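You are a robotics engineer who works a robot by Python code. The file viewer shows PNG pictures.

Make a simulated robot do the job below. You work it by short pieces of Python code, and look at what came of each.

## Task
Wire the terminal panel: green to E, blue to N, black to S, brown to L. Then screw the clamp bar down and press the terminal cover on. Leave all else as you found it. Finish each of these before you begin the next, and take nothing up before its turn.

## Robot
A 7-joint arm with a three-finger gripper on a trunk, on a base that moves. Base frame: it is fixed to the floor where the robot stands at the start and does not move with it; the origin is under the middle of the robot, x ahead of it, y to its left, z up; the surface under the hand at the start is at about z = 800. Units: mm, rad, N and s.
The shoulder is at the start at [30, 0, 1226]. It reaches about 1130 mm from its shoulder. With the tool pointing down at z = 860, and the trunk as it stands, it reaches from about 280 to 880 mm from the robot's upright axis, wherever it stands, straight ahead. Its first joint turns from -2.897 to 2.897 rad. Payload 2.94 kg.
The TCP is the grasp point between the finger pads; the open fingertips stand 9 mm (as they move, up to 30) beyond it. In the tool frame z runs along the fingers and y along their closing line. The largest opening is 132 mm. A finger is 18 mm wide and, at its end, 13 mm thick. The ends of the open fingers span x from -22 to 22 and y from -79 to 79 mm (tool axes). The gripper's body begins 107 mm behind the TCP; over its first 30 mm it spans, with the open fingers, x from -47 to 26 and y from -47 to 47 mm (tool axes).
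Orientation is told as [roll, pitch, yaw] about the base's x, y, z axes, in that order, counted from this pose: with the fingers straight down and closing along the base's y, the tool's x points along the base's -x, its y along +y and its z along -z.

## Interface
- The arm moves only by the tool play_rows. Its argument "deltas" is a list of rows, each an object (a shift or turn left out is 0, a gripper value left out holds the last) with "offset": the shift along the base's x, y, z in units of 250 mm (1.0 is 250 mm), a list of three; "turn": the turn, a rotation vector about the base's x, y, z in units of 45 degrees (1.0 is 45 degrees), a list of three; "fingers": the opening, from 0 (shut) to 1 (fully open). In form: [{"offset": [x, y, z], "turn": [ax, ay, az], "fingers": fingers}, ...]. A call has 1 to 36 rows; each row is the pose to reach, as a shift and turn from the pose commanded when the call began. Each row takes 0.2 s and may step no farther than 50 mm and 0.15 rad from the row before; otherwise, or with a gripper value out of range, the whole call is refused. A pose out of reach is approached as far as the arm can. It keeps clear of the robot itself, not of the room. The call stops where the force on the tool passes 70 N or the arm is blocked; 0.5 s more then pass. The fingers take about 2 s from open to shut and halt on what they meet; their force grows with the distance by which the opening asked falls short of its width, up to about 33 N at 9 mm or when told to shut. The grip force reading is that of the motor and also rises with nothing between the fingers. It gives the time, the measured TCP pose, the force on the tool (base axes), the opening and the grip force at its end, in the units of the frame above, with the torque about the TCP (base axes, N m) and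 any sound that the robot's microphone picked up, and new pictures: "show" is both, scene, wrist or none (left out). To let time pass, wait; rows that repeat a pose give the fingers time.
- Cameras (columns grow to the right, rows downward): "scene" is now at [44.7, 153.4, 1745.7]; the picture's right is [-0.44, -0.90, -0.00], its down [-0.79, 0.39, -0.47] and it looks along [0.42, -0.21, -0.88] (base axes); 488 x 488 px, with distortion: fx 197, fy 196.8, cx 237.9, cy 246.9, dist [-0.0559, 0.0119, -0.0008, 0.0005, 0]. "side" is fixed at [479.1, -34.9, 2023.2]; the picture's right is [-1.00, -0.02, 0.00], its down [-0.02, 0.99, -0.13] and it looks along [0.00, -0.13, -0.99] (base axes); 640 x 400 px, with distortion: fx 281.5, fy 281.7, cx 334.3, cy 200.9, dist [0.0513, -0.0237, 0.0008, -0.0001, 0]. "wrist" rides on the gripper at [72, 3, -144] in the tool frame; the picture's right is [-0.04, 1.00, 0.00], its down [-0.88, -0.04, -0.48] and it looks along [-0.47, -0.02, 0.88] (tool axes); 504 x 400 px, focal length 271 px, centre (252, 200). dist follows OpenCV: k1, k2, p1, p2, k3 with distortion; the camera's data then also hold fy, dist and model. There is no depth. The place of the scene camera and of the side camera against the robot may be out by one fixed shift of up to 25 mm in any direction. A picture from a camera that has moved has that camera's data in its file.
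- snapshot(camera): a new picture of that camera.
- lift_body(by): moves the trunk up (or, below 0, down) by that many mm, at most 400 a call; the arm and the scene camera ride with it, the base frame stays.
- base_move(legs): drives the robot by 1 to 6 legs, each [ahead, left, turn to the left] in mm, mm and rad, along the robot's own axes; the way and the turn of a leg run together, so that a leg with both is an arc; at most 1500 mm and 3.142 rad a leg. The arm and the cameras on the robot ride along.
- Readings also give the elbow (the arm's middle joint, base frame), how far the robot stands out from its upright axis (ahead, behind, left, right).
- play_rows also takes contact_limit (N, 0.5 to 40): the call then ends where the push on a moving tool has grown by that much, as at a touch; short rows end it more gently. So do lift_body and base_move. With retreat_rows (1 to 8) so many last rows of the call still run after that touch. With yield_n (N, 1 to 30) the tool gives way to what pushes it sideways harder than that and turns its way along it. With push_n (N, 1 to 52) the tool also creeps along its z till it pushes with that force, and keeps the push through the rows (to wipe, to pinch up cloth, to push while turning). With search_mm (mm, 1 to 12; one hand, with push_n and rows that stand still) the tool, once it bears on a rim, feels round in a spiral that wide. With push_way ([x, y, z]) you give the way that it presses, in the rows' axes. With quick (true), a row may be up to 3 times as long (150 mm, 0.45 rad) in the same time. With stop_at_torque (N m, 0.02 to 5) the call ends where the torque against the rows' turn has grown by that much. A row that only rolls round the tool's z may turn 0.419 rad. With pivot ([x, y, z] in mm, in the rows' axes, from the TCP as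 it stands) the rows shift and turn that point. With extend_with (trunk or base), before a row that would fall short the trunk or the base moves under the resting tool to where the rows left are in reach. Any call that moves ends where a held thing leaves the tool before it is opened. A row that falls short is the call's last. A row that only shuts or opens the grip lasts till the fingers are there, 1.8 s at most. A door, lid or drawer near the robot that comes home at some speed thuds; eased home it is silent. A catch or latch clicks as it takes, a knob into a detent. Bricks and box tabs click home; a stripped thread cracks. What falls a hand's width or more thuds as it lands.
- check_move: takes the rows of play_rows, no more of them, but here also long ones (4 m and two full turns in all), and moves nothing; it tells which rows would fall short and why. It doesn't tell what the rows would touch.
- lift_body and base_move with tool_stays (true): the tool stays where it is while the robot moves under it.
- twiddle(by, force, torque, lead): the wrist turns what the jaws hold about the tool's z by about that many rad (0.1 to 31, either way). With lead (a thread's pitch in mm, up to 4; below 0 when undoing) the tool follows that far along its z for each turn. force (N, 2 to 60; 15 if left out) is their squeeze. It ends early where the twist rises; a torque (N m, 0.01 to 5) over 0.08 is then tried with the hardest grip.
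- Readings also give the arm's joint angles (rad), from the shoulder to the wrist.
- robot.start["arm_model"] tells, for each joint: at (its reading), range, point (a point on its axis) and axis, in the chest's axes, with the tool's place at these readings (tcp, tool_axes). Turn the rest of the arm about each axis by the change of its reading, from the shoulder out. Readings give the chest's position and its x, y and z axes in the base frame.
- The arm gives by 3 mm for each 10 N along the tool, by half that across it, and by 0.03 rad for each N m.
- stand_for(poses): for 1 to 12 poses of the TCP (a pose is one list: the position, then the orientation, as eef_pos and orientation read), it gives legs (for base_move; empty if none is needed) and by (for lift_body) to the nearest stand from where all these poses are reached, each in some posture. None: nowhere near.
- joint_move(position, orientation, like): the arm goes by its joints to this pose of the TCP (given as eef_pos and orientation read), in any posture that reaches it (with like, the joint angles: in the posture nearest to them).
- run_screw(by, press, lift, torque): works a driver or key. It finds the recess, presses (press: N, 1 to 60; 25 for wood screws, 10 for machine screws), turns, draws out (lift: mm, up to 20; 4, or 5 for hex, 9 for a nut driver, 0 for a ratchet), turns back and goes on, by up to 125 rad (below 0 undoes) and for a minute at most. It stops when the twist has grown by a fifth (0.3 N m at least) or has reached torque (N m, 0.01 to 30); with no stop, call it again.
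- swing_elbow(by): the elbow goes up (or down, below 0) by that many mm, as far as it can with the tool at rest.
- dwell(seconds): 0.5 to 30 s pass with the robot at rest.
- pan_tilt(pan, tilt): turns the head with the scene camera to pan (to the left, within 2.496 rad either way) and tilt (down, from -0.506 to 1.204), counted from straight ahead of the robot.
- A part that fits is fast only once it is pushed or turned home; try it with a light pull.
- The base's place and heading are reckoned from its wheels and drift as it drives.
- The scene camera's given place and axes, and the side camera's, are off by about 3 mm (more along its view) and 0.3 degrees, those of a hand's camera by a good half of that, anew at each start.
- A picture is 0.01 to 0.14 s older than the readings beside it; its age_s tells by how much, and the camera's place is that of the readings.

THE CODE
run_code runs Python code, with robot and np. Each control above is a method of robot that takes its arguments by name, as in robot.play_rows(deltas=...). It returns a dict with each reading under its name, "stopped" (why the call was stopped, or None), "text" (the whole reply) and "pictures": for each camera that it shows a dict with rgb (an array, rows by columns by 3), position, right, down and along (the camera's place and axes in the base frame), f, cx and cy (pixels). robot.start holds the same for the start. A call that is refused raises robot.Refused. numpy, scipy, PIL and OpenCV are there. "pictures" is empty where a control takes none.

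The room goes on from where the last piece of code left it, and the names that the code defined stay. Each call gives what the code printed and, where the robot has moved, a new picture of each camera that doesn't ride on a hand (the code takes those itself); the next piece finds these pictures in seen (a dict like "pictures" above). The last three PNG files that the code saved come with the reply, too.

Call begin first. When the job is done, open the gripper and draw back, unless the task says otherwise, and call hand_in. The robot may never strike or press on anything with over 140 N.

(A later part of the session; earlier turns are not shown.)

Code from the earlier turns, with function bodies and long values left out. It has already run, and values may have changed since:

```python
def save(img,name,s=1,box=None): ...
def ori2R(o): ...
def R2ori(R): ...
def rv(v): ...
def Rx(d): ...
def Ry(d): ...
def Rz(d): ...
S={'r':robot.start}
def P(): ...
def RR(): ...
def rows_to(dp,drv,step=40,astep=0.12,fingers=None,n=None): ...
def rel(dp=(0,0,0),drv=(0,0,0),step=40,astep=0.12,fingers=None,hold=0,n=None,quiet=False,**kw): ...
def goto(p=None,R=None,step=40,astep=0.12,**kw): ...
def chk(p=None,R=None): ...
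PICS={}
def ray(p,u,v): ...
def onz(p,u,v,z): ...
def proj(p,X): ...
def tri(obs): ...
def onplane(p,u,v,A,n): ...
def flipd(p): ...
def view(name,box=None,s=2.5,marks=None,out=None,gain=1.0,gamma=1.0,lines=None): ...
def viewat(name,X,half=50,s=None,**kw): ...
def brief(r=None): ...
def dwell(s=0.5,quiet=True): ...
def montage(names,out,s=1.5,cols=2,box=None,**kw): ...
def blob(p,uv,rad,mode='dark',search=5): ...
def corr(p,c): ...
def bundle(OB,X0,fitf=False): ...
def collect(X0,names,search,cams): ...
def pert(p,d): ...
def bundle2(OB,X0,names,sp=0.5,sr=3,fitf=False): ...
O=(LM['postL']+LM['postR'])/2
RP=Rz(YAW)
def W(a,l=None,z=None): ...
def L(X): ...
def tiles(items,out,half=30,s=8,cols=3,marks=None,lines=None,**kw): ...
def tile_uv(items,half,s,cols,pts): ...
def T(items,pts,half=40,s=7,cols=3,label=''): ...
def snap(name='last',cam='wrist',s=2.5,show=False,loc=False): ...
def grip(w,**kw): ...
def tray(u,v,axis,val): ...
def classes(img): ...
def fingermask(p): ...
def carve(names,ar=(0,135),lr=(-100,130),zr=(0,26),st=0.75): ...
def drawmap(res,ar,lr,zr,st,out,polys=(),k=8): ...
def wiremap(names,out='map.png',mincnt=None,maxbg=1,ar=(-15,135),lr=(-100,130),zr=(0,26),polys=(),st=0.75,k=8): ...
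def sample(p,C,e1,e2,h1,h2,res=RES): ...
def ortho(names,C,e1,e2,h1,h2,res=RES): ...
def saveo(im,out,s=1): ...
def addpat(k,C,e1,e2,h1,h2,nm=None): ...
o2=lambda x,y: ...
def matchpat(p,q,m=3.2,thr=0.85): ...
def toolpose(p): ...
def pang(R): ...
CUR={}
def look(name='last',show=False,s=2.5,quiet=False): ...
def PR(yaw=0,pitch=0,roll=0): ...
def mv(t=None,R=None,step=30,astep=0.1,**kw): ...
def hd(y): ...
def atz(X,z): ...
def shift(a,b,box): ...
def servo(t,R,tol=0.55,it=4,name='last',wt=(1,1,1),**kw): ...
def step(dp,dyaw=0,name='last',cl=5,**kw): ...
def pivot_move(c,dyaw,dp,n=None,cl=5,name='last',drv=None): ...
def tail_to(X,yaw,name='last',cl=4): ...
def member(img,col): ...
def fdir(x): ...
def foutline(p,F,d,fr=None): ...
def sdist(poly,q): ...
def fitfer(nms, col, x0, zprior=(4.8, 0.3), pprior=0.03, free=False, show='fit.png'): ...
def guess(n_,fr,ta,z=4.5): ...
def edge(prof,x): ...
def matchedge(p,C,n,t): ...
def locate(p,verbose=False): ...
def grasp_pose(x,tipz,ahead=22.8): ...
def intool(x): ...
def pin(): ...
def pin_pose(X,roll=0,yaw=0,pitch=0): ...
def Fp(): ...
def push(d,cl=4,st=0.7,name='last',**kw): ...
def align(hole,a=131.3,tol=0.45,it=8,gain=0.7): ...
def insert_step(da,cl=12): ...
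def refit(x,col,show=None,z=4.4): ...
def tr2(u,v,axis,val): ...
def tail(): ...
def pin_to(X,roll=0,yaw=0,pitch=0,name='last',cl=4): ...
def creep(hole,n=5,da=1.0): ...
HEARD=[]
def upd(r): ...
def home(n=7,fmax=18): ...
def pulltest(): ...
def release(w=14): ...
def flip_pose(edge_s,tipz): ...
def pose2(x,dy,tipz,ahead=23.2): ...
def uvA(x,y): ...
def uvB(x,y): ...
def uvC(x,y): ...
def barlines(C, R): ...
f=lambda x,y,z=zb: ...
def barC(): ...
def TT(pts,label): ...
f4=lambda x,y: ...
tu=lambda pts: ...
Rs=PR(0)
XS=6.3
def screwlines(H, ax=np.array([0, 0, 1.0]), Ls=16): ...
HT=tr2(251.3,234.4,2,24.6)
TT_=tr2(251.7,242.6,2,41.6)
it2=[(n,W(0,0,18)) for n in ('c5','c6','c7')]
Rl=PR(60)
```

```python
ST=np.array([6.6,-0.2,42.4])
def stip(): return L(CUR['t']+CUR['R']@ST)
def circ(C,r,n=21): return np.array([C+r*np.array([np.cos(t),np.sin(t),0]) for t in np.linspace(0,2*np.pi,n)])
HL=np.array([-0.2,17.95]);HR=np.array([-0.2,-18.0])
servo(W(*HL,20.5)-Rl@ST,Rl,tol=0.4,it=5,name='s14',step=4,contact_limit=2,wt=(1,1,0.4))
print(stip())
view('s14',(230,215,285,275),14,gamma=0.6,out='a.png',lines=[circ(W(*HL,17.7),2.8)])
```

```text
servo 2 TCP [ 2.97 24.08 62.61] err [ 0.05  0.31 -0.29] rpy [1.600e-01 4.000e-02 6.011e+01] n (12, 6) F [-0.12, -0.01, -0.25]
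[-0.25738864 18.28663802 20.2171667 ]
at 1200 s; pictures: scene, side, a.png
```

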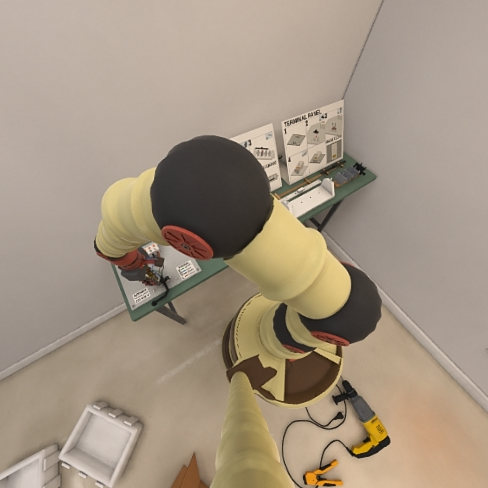

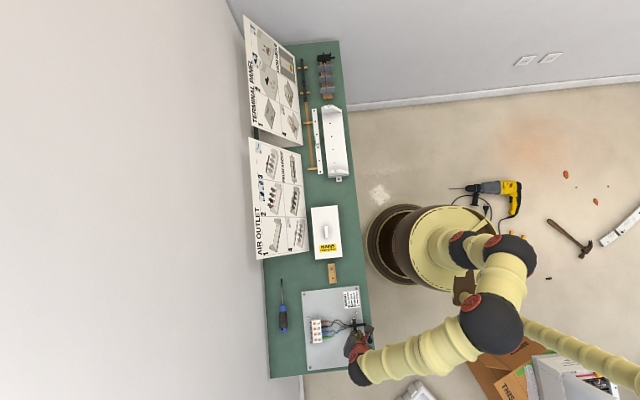

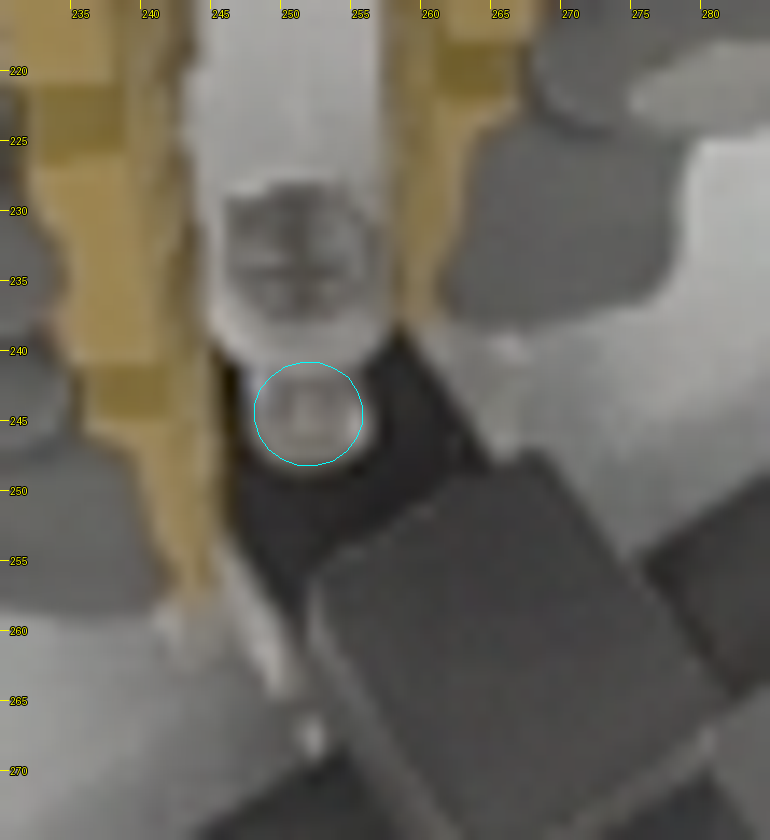

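```python
names=[]
def lower(H,zs,pref,cl=2):
    names=[]
    for i,z in enumerate(zs):
        cur=stip();d=np.array([(H[0]-cur[0])*0.6,(H[1]-cur[1])*0.6,z-cur[2]])
        r=rel(RP@d,step=0.7,contact_limit=cl,quiet=True);dwell(0.6);look(pref+str(i),quiet=True);names.append(pref+str(i))
        print(z,stip().round(2),Fp(),bool(r['stopped']),S['r']['grip_width'],S['r']['gripper_force'])
        if r['stopped'] or abs(Fp()[2])>2: break
    return names
names=lower(HL,(18.5,16.5,14.5,12.5,10.5),'d')
montage(names,'a.png',s=8,box=(230,215,285,275),gamma=0.6,cols=3)
print(HEARD[-3:])
```

```text
18.5 [ 0.2  18.24 18.35] [-0.2 -0.1  0. ] False 9.1 9.7
16.5 [ 0.37 18.31 16.47] [-0.2  0.3  0.3] False 9.1 9.7
14.5 [-0.52 18.   15.78] [ 0.1 -0.1  0.2] False 9.1 9.6
12.5 [ 0.03 18.35 11.99] [ 0.3  0.2 -0.2] False 9.1 9.6
10.5 [-0.44 17.93 10.32] [ 0.  -0.  -0.1] False 9.1 9.6
[(649.3, 'snap'), (763.2, 'snap'), (1042.1, 'snap')]
at 1207 s; pictures: scene, side, a.png
```

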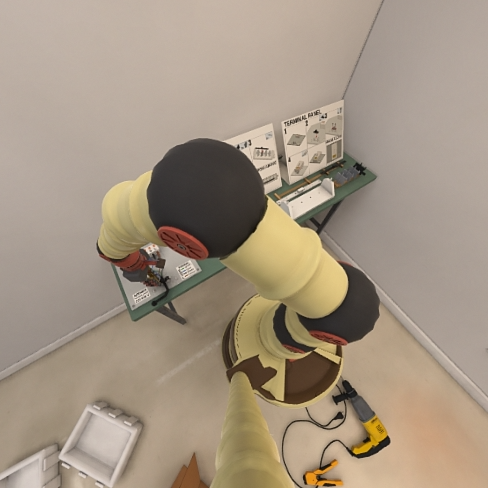

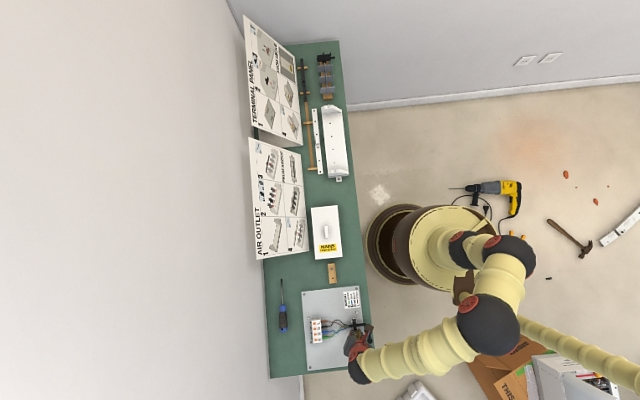

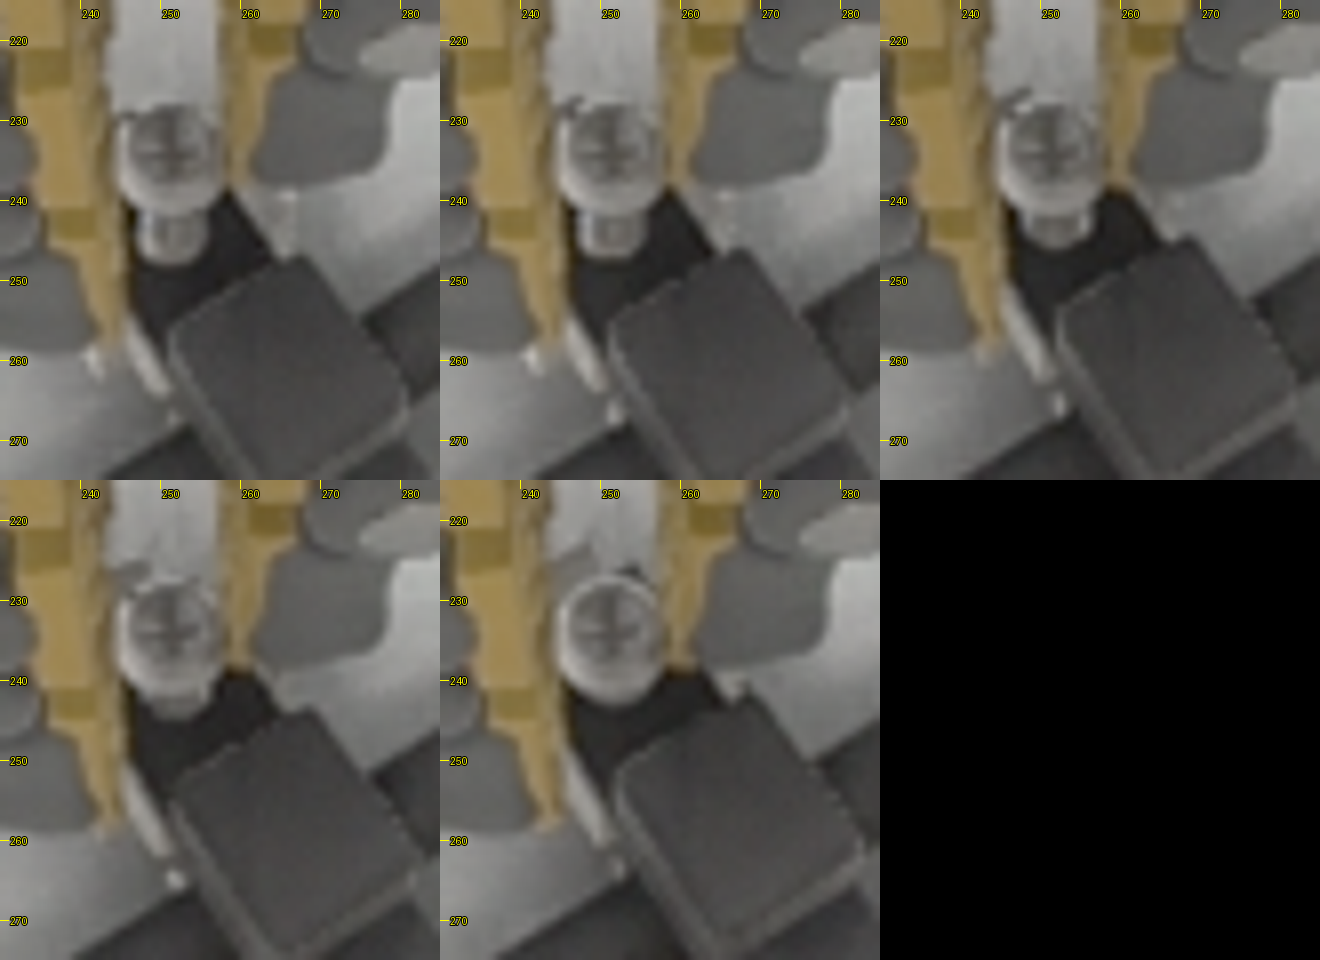

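```python
names=lower(HL,(9,7.8),'e')
montage(names,'a.png',s=8,box=(230,215,285,275),gamma=0.6,cols=3)
print(HEARD[-3:])
```

```text
9 [ 0.   17.59  7.86] [-0.1  0.7 -0.5] False 9.1 9.3
7.8 [ 0.04 17.6   7.93] [-0.2  0.7  0.1] False 9.1 9.0
[(649.3, 'snap'), (763.2, 'snap'), (1042.1, 'snap')]
at 1209 s; pictures: scene, side, a.png
```

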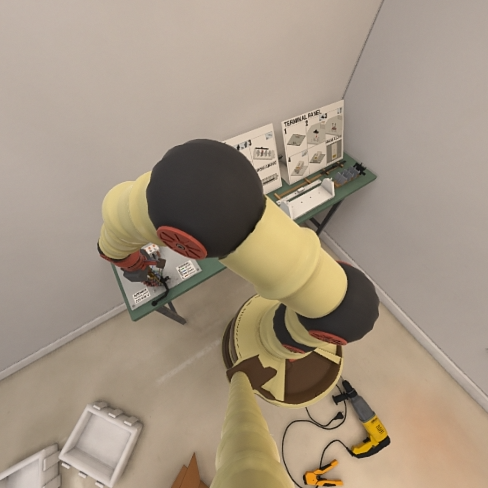

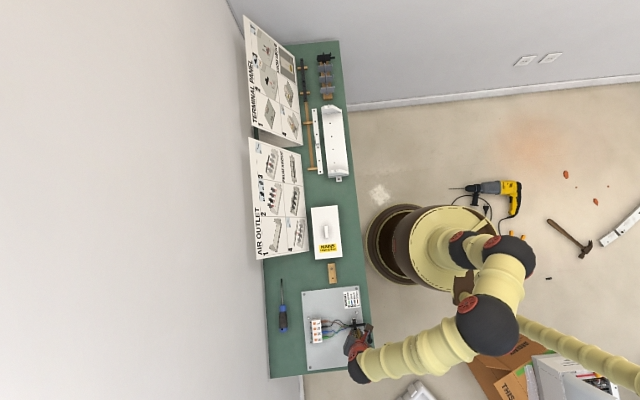

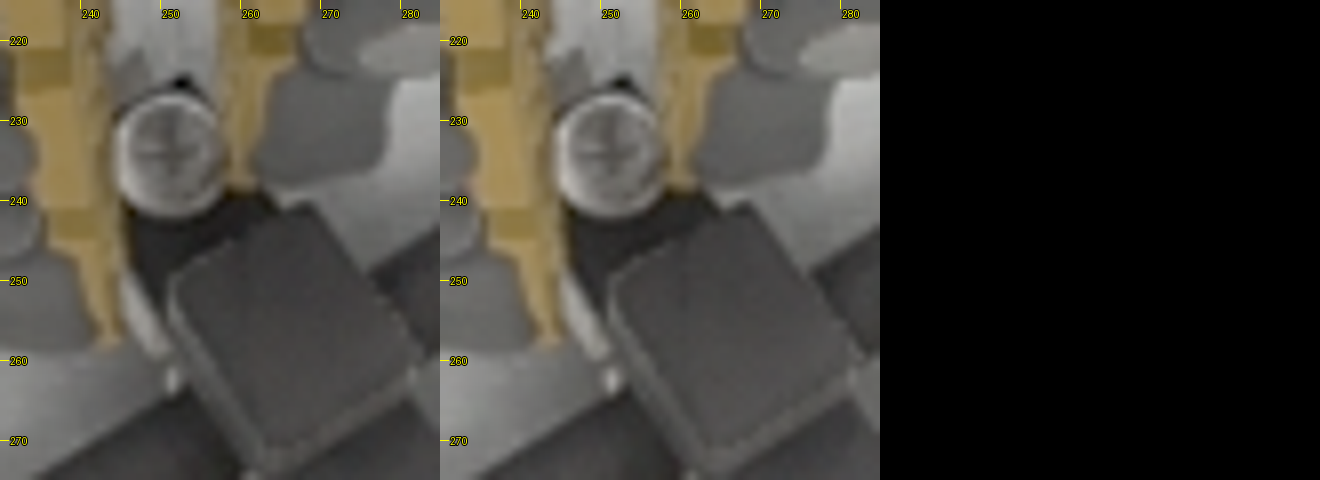

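```python
grip(13);dwell(0.6);look('e2',quiet=True)
rel([0,0,25],step=3,contact_limit=3);grip(60)
goto(W(-35,10,62),PR(0),astep=0.1);dwell(0.6);look('e3')
goto(W(50,15,62),PR(0));dwell(0.6);look('e4')
it3=[(n,W(0,10,22)) for n in ('e2','e3','e4')]
tiles(it3,'a.png',half=40,s=8,cols=2,gamma=0.7)
print(HEARD[-2:])
```

```text
t 1210.1 p [395.8, 340.9, 857.1] o [0.005, -0.002, 1.165] F [0.0, 1.0, 0.3] T [0.0, 0.0, 0.0] w 12.3 gf 0.1  [('mean force', [-0.18, 0.26, -0.07])]
t 1212.9 p [395.8, 339.4, 881.7] o [0.005, -0.002, 1.167] F [-0.3, -0.5, -0.2] T [0.0, -0.01, 0.03] w 12.3 gf 0.1  
t 1214.3 p [396.1, 341.3, 881.1] o [0.004, -0.002, 1.17] F [0.1, 0.1, 0.6] T [-0.02, 0.0, -0.01] w 59.8 gf 0.1  [('mean force', [0.14, 0.04, 0.05])]
t 1217.0 p [359.4, 320.1, 869.3] o [-0.002, -0.002, 0.114] F [-0.7, -0.1, 0.1] T [0.01, -0.01, 0.01] w 59.8 gf 0.1  
e3 TCP(panel) [-35.71   8.36  62.28] rpy [-0.19 -0.02 -0.19] n (20, 12) rms 0.06 | read [-35.5   8.1  63. ]
t 1218.7 p [441.3, 337.2, 867.7] o [-0.002, 0.003, 0.118] F [-0.7, -0.3, 0.7] T [-0.01, 0.01, -0.01] w 59.8 gf 0.0  
e4 TCP(panel) [48.52 14.91 60.91] rpy [-0.18  0.18 -0.11] n (40, 29) rms 0.06 | read [48.2 15.6 61.1]
[(763.2, 'snap'), (1042.1, 'snap')]
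at 1219 s; pictures: scene, side, a.png
```

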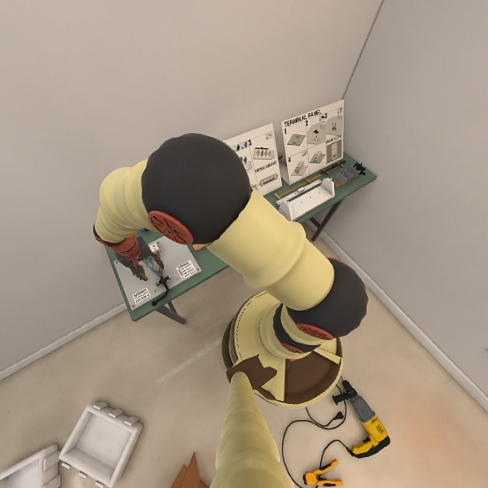

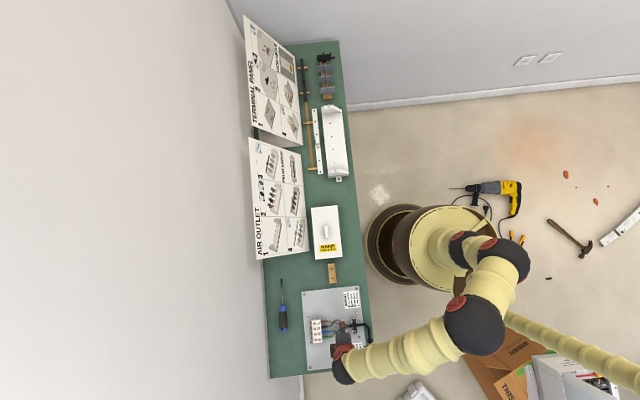

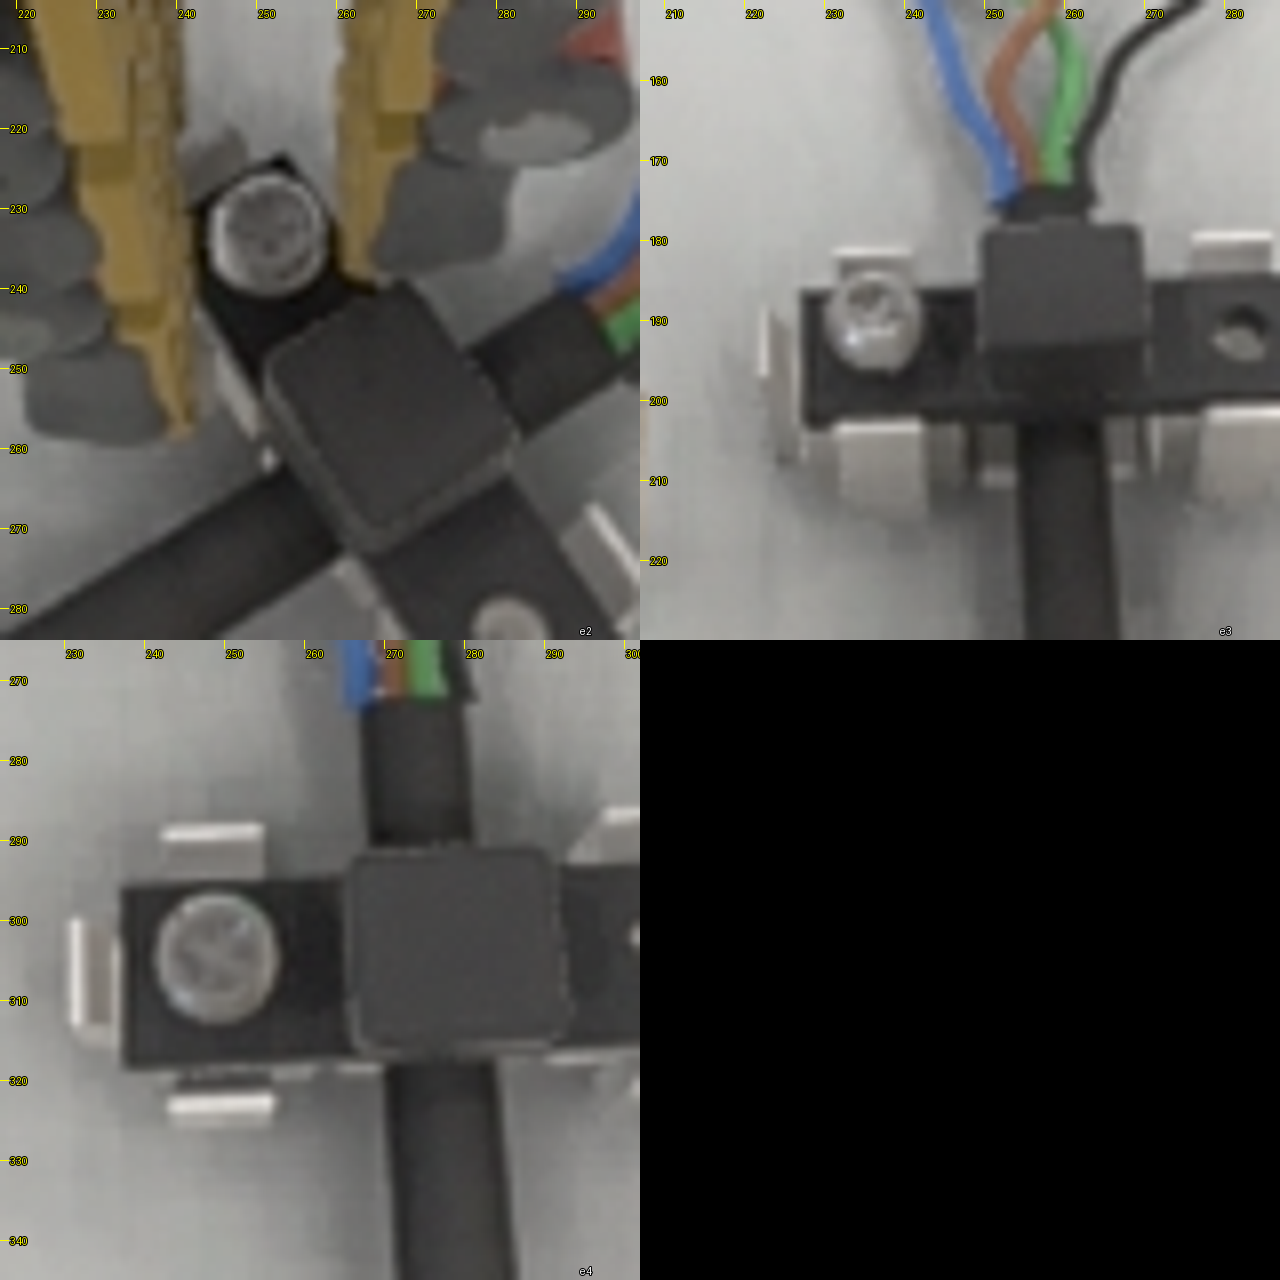

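```python
X=T(it3,[(268,235),(874,321),(217,958)],half=40,s=8,cols=2,label='head centre')
goto(W(50,-60,80),PR(0))
grip(18)
H2=np.array([490.2,95.9,821.8])
goto(H2-Rs@np.array([XS,0,0])+[0,0,58],Rs,step=25)
goto(H2-Rs@np.array([XS,0,0])+[0,0,48],Rs,step=5,contact_limit=3);dwell(0.6);look('t5')
servo(H2-Rs@np.array([XS,0,0])+[0,0,35],Rs,it=2,name='t6',step=4,contact_limit=3)
montage(['t5','t6'],'a.png',s=9,box=(215,190,290,280),gamma=0.8)
view('t6',s=2,out='b.png')
```

```text
head centre [ 0.1 18.1 22.9] [[0.0, 0.1], [0.1, -0.1], [-0.2, 0.1]]
t 1220.2 p [454.2, 263.9, 888.0] o [0.005, 0.003, 0.119] F [0.4, -0.3, -0.2] T [-0.03, -0.01, -0.08] w 59.8 gf 0.1  
t 1221.3 p [454.7, 263.7, 888.3] o [-0.001, 0.002, 0.117] F [-0.1, 0.3, -0.4] T [0.02, 0.02, 0.01] w 18.2 gf 0.1  [('mean force', [-0.07, 0.02, -0.11])]
t 1223.2 p [492.7, 95.5, 877.7] o [0.001, -0.001, 0.12] F [-0.7, -0.3, 0.7] T [0.03, 0.0, 0.0] w 18.2 gf 0.1  
t 1224.1 p [498.6, 96.2, 870.3] o [-0.001, 0.003, 0.116] F [-0.7, -0.1, 0.1] T [-0.04, 0.0, -0.01] w 18.2 gf 0.0  
t5 TCP(panel) [  76.1  -231.89   64.31] rpy [-0.05  0.17 -0.01] n (9, 3) rms 0.05 | read [  76.4 -230.6   64.3]
servo 2 TCP [  75.58 -229.19   50.34] err [ 1.38  0.84 -0.36] rpy [-0.06  0.14  0.02] n (8, 2) F [-0.03, -0.07, -0.04]
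at 1227 s; pictures: scene, side, a.png, b.png
```

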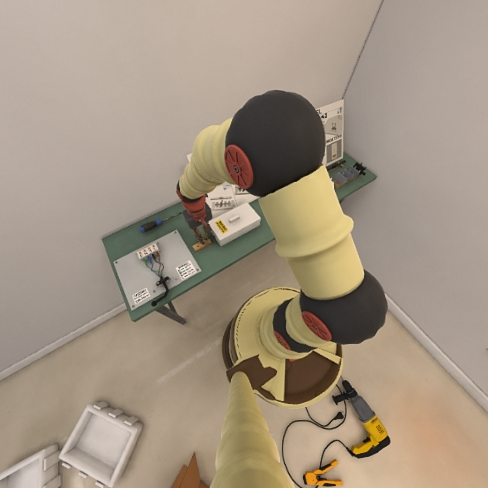

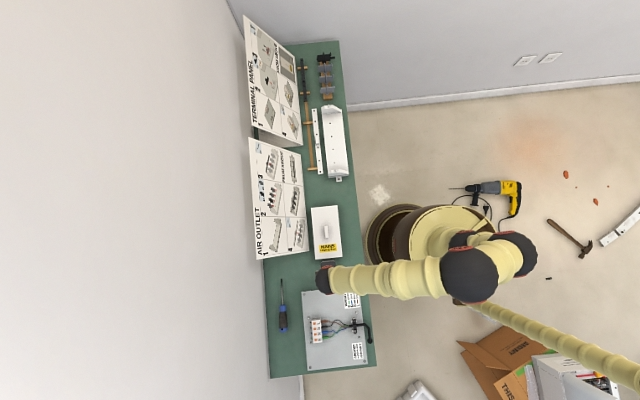

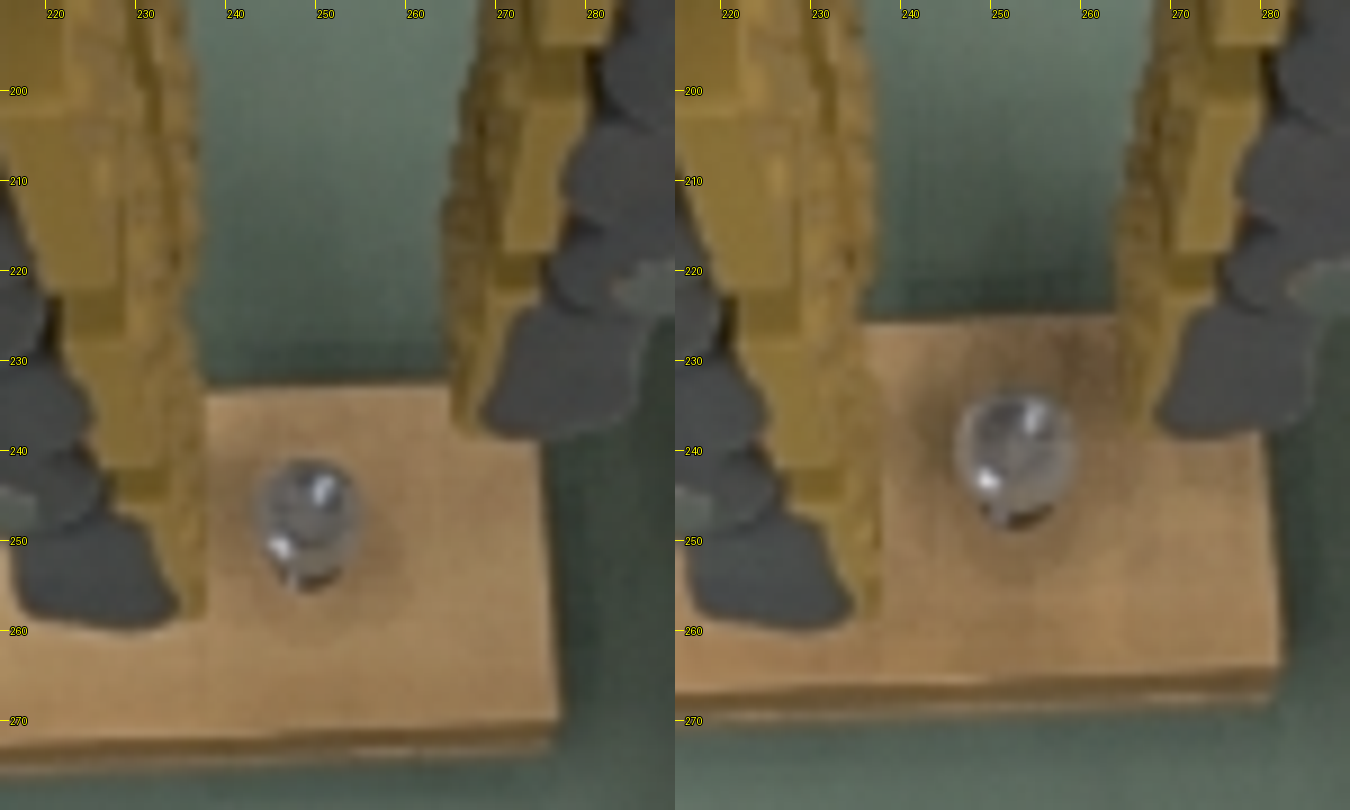

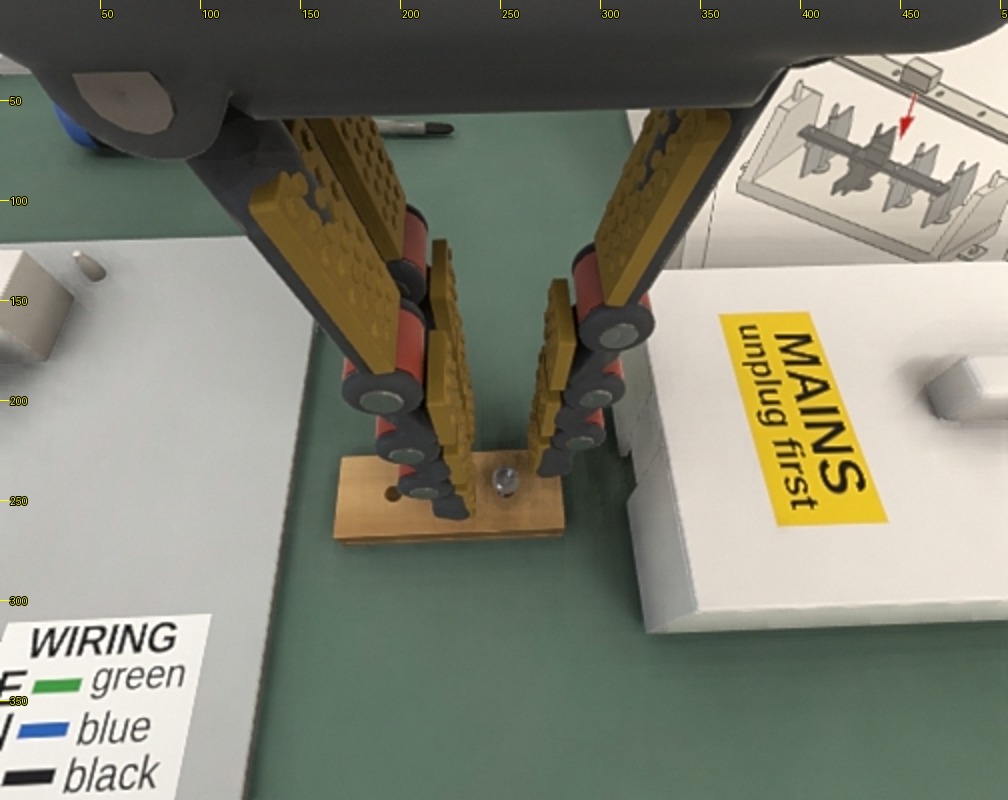

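```python
X6=onz(PICS['t6'],215+(1015-675)/9,190+448/9,821.8);X5=onz(PICS['t5'],215+308/9,190+515/9,821.8);print(X5,X6)
H2=(X5+X6)/2;XS=6.0
servo(H2-Rs@np.array([XS,0,24.4]),Rs,tol=0.5,it=5,name='t7',step=2,contact_limit=3)
print((H2-CUR['t'])@CUR['R'])
view('t7',(225,205,280,265),14,gamma=0.8,out='a.png',lines=screwlines(H2))
```

```text
[490.76014381  95.70116258 821.8       ] [490.76084027  95.83456502 821.8       ]
servo 2 TCP [  74.14 -230.5    40.26] err [-0.3  -0.28  0.16] rpy [ 0.34 -0.02  0.  ] n (6, 2) F [-0.19, -0.05, 0.18]
[ 5.70943401  0.13432711 24.55433644]
at 1231 s; pictures: scene, side, a.png
```

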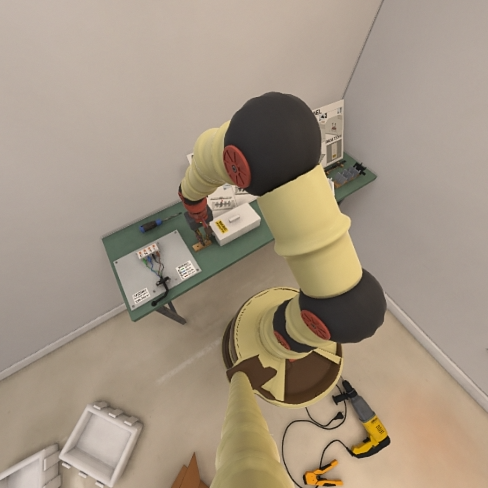

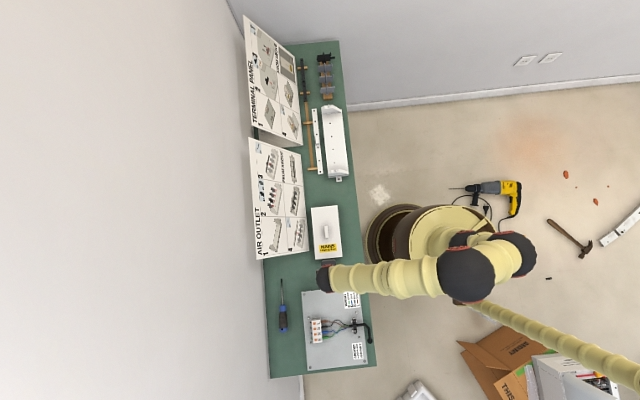

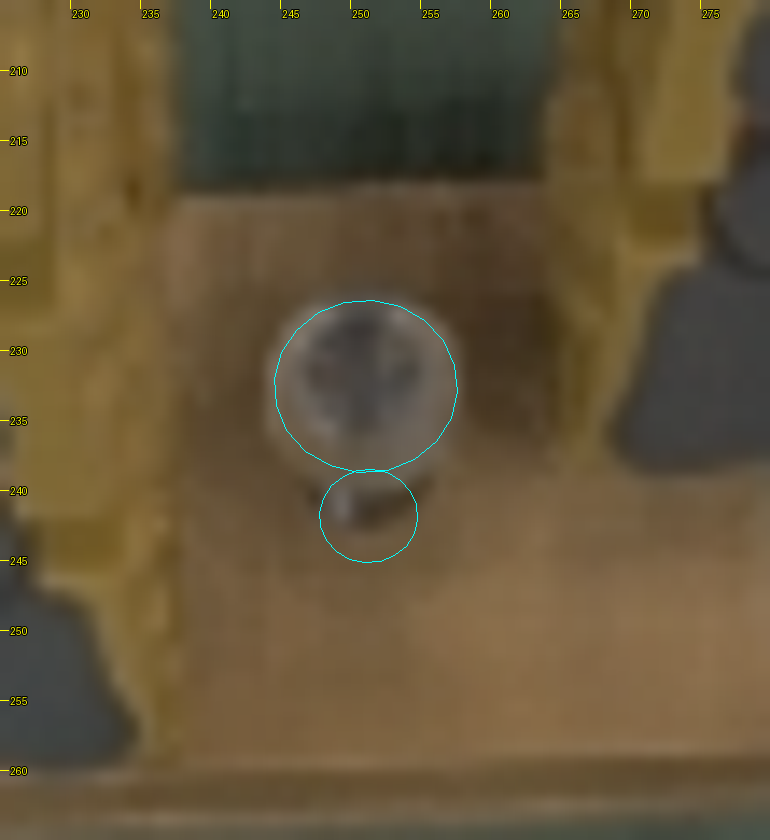

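```python
grip(12);grip(6);dwell(0.6,False);look('t9')
if S['r']['grip_width']>8:
    rel([0,0,14],step=1.5,contact_limit=4);dwell(0.5);look('t10',quiet=True)
    rel([0,0,30],step=6)
    goto(W(45,-90,80),Rs,step=20);dwell(0.6,False);look('t12')
    montage(['t9','t10','t12'],'a.png',s=11,box=(230,210,275,265),gamma=0.8,cols=3)
else: view('t9',(225,205,280,265),14,gamma=0.8,out='a.png')
```

```text
t 1231.6 p [496.7, 96.8, 846.3] o [0.001, 0.002, 0.118] F [0.2, 0.1, -0.1] T [-0.02, -0.03, 0.01] w 11.9 gf 0.0  [('mean force', [-0.04, 0.25, 0.0])]
t 1232.2 p [497.7, 97.2, 845.3] o [0.001, 0.004, 0.118] F [0.2, -0.8, 0.7] T [-0.01, 0.02, 0.02] w 9.1 gf 7.7  [('mean force', [-0.31, 0.22, 0.23])]
t 1232.8 p [497.7, 97.2, 845.4] o [0.001, 0.002, 0.118] F [-0.2, -0.3, -0.5] T [0.0, -0.04, 0.02] w 8.7 gf 8.1  [('mean force', [0.22, -0.27, -0.28])]
t9 TCP(panel) [  74.7  -230.18   40.4 ] rpy [0.16 0.17 0.06] n (6, 2) rms 0.05 | read [  75.5 -229.6   39.3]
t 1235.1 p [496.9, 97.3, 859.8] o [0.001, 0.002, 0.118] F [-0.1, -0.3, 0.0] T [0.03, 0.04, 0.03] w 8.7 gf 7.4  
t 1237.0 p [497.2, 96.4, 891.4] o [0.001, 0.002, 0.118] F [0.2, -0.3, 0.4] T [0.0, 0.0, 0.0] w 8.7 gf 7.9  
t 1239.2 p [450.1, 231.2, 884.8] o [0.0, 0.002, 0.117] F [0.4, 0.6, -0.6] T [-0.01, -0.03, -0.04] w 8.7 gf 7.5  
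t 1239.8 p [450.0, 231.3, 884.9] o [0.001, 0.002, 0.118] F [0.2, 0.6, -0.1] T [0.03, 0.05, -0.05] w 8.7 gf 7.5  [('mean force', [-0.04, -0.11, 0.05])]
t12 TCP(panel) [ 43.46 -92.42  78.33] rpy [ 0.1   0.14 -0.04] n (28, 13) rms 0.06 | read [ 43.9 -90.8  78.8]
at 1240 s; pictures: scene, side, a.png
```

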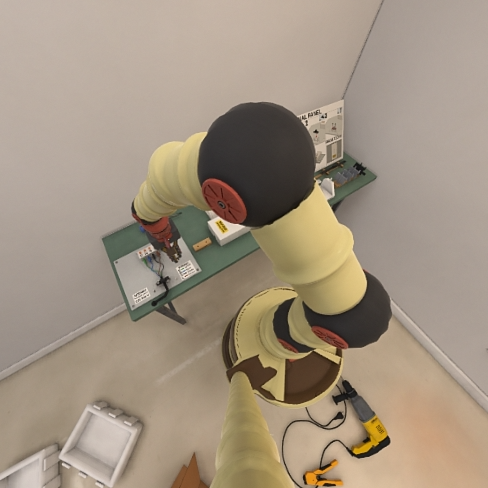

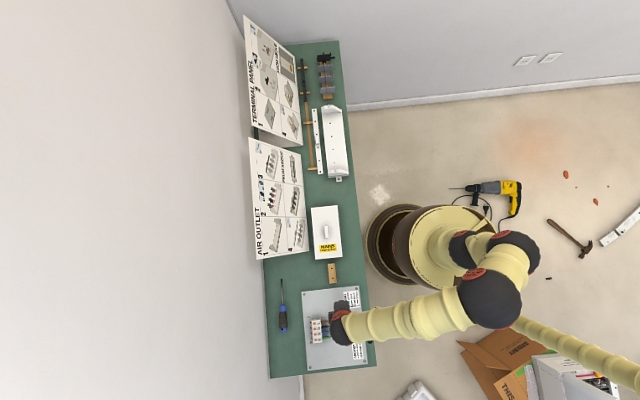

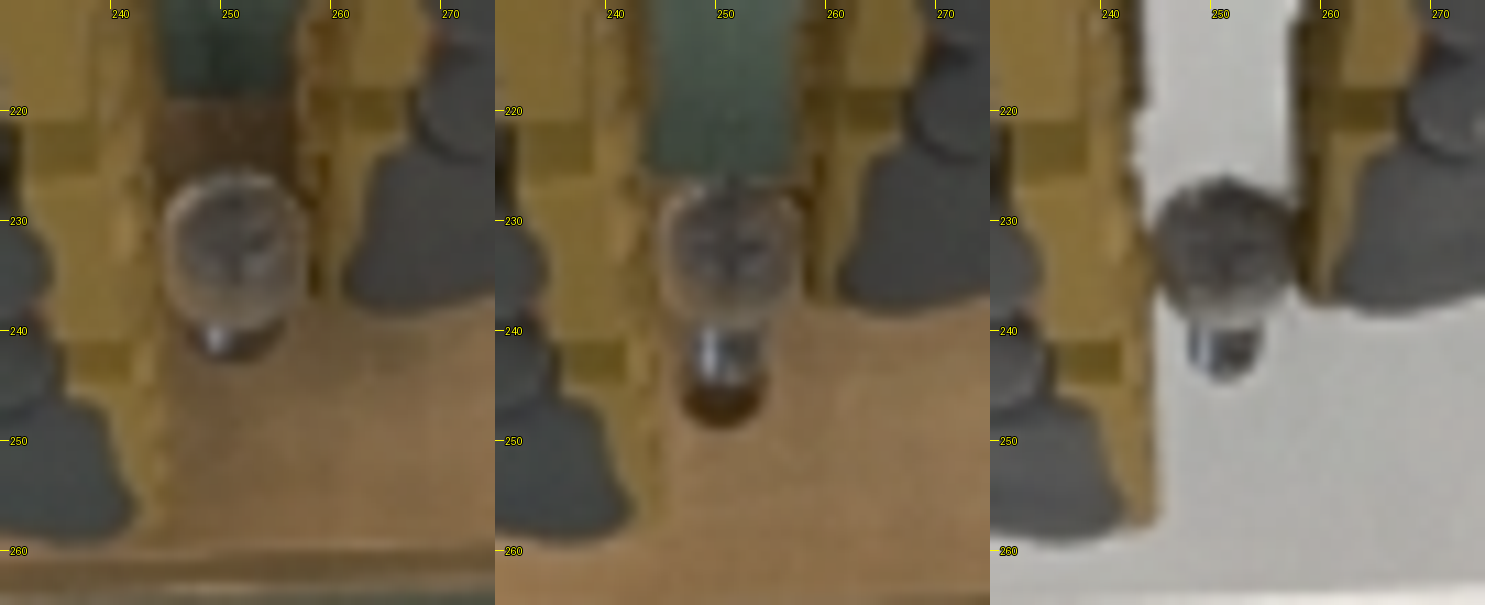

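```python
HT=tr2(251.2,232.8,2,24.7);TT_=tr2(251.2,241.3,2,41.7);print(HT,TT_)
ST=np.array([TT_[0],TT_[1],42.5])
Rr=PR(-120)
chk(W(*HR,38)-Rr@ST,Rr)
goto(W(*HR,42)-Rr@ST,Rr,step=20,astep=0.1);dwell(0.6);look('t13')
print(S['r']['joint angles'])
servo(W(*HR,20.5)-Rr@ST,Rr,tol=0.4,it=5,name='t14',step=4,contact_limit=2,wt=(1,1,0.4))
print(stip())
view('t14',(230,215,285,275),14,gamma=0.6,out='a.png',lines=[circ(W(*HR,17.7),2.8)])
```

```text
[ 5.84603154  0.09200138 24.7       ] [ 5.54849928  0.11596582 41.7       ]
every row is in reach
t 1244.6 p [395.0, 294.8, 891.8] o [-0.001, -0.001, -1.979] F [-0.2, 1.0, -1.0] T [-0.04, -0.04, -0.02] w 8.7 gf 7.5  
t13 TCP(panel) [ -3.09 -21.42  85.01] rpy [-8.0000e-02 -2.3000e-01 -1.2007e+02] n (7, 11) rms 0.11 | read [ -3.3 -21.2  85.7]
[-0.679, -0.033, 0.642, 1.785, 0.0, 0.747, 2.655]
servo 5 TCP [ -3.06 -22.7   63.21] err [0.01 0.05 0.21] rpy [ 5.0000e-02 -2.5000e-01 -1.2003e+02] n (6, 8) F [0.19, 0.1, 0.07]
[ -0.24753467 -18.12996195  20.68271739]
at 1252 s; pictures: scene, side, a.png
```

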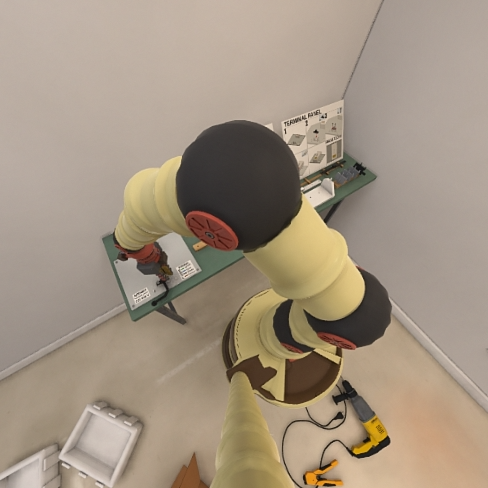

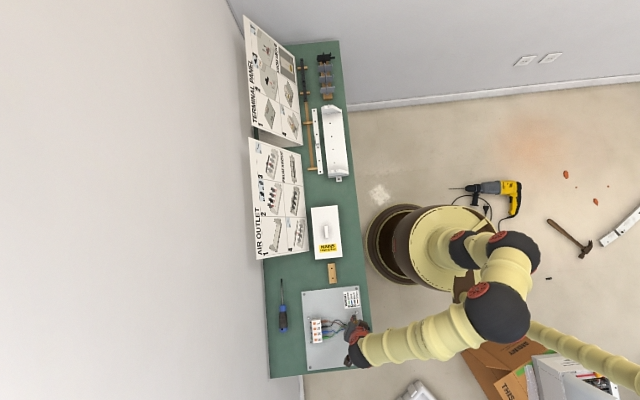

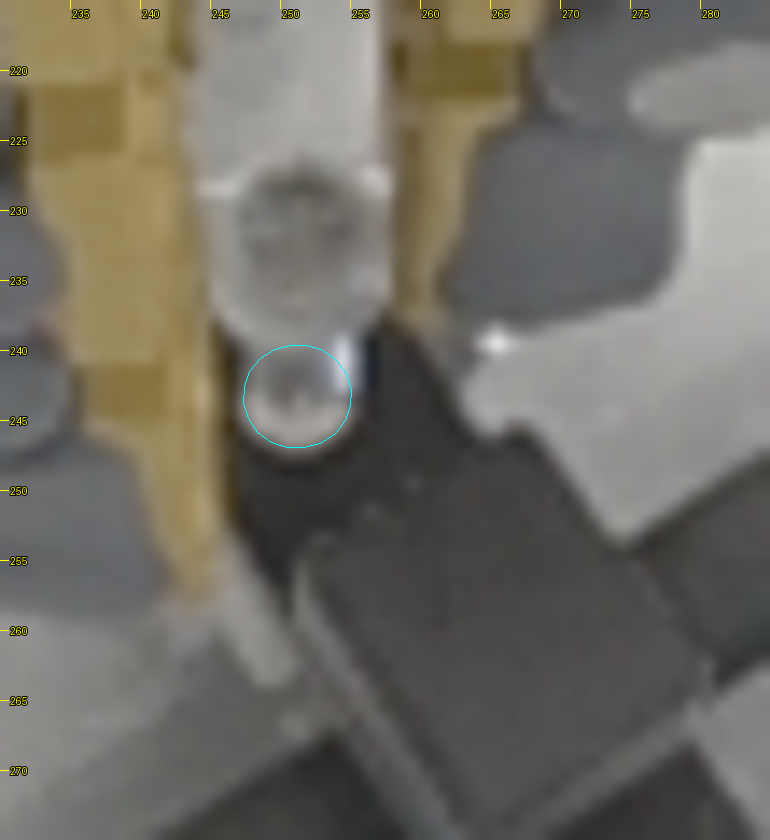

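```python
names=lower(HR,(18.5,16.5,14.5,12.5,10.5,9),'f')
montage(names,'a.png',s=8,box=(230,215,285,275),gamma=0.6,cols=3)
```

```text
18.5 [  1.15 -18.29  18.36] [-0.3  0.1  0.2] False 8.7 7.1
16.5 [  0.78 -17.82  17.59] [ 0.  -0.1 -0.1] False 8.7 7.6
14.5 [ -0.65 -18.65  12.94] [ 0.2 -0.  -0.2] False 8.7 6.7
12.5 [ -0.78 -18.14  13.27] [ 1.  -0.2 -0.2] False 8.7 8.0
10.5 [ -0.42 -17.56  10.23] [ 0.2  0.3 -0.1] False 8.7 7.2
9 [  0.14 -17.78   9.7 ] [0.2 0.3 0.2] False 8.7 7.5
at 1261 s; pictures: scene, side, a.png
```

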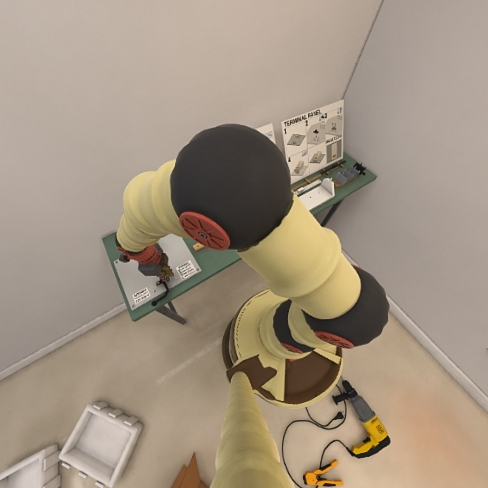

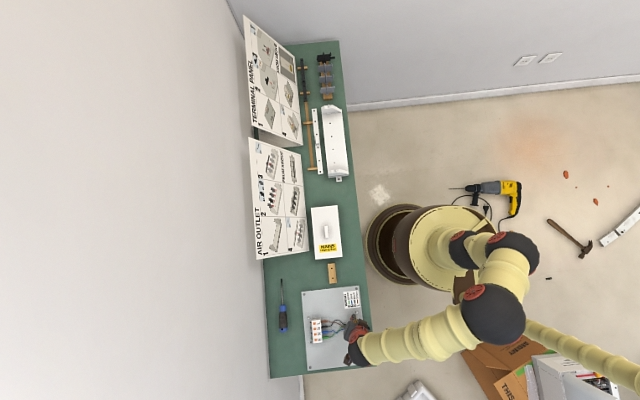

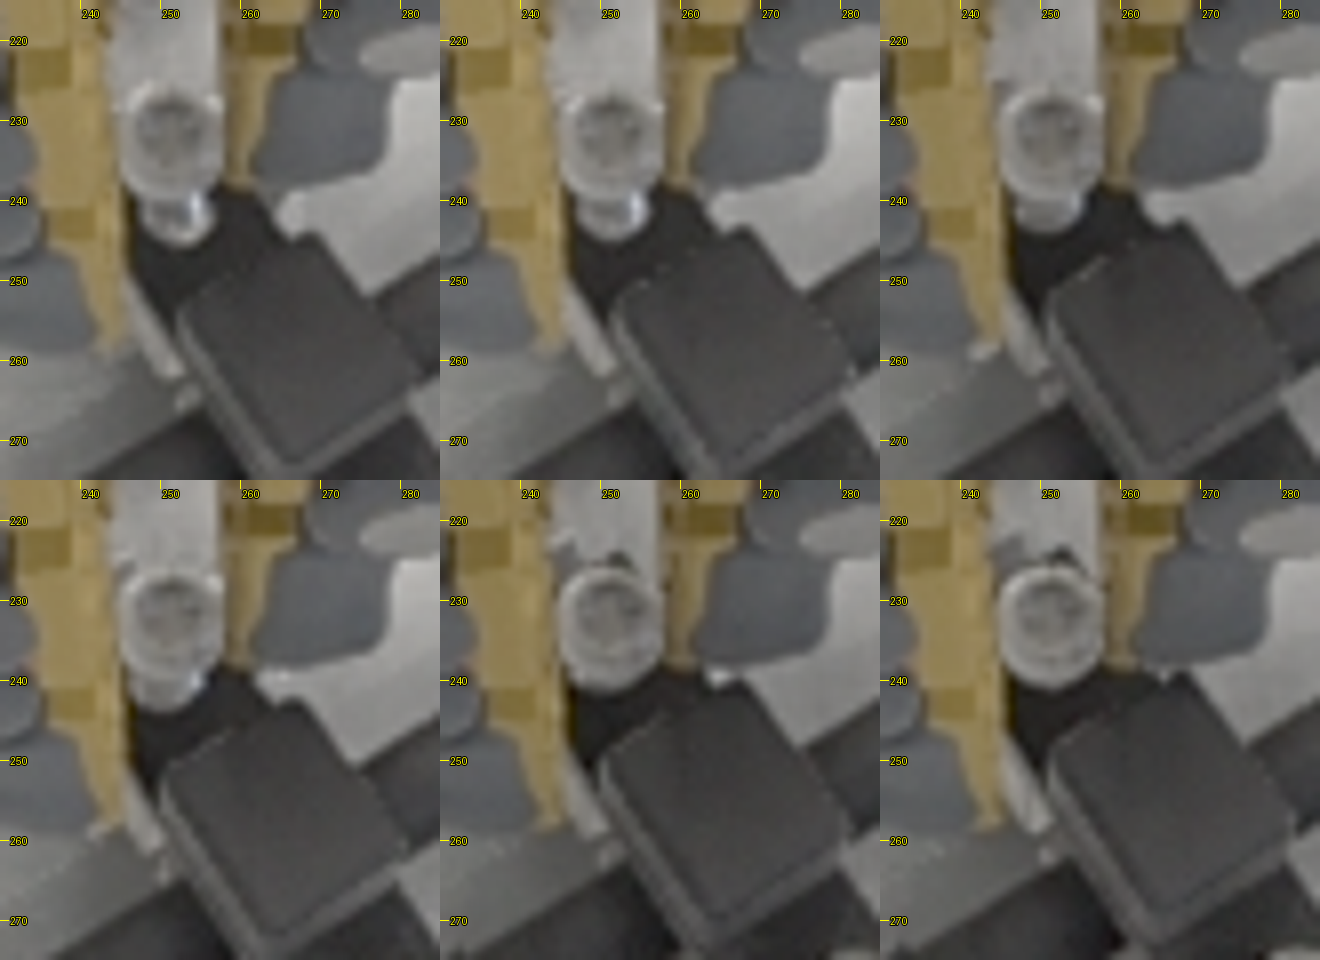

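```python
names=lower(HR,(8.3,),'g')
grip(13);dwell(0.6);look('g2',quiet=True)
rel([0,0,25],step=3,contact_limit=3);grip(70)
goto(W(-35,0,62),PR(0),astep=0.1);dwell(0.6);look('g3')
goto(W(55,0,62),PR(0));dwell(0.6);look('g4')
it3=[(n,W(0,0,22)) for n in ('g3','g4')]
tiles(it3,'a.png',half=50,s=7,cols=2,gamma=0.7)
print(HEARD[-2:])
```

```text
8.3 [  0.15 -17.52   7.7 ] [ 0.8 -0.7 -0.4] False 8.7 8.0
t 1262.8 p [395.8, 294.7, 856.0] o [0.0, -0.003, -1.977] F [-0.4, -0.6, 0.1] T [-0.01, -0.02, 0.0] w 12.6 gf 0.2  [('mean force', [0.14, -0.02, -0.16])]
t 1265.5 p [395.5, 293.6, 881.8] o [0.0, -0.003, -1.977] F [0.5, -0.1, -0.1] T [0.0, 0.01, 0.02] w 12.6 gf 0.1  
t 1266.9 p [395.1, 293.8, 881.5] o [-0.001, 0.0, -1.979] F [0.3, 0.1, -1.0] T [0.01, -0.02, -0.01] w 69.6 gf 0.1  [('mean force', [0.08, 0.11, 0.08])]
t 1271.6 p [360.4, 311.1, 868.1] o [0.004, -0.001, 0.123] F [-0.3, -0.4, -0.8] T [0.01, 0.0, 0.01] w 69.6 gf 0.1  
g3 TCP(panel) [-34.09  -1.08  62.85] rpy [ 0.15 -0.01  0.02] n (15, 10) rms 0.05 | read [-35.1  -0.9  62.2]
t 1273.3 p [450.7, 322.0, 867.5] o [-0.007, 0.007, 0.121] F [-0.5, 0.1, -0.2] T [0.04, 0.02, 0.02] w 69.6 gf 0.1  
g4 TCP(panel) [55.3  -0.51 61.8 ] rpy [-0.3   0.32  0.04] n (41, 28) rms 0.08 | read [55.8 -0.7 61. ]
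[(763.2, 'snap'), (1042.1, 'snap')]
at 1274 s; pictures: scene, side, a.png
```

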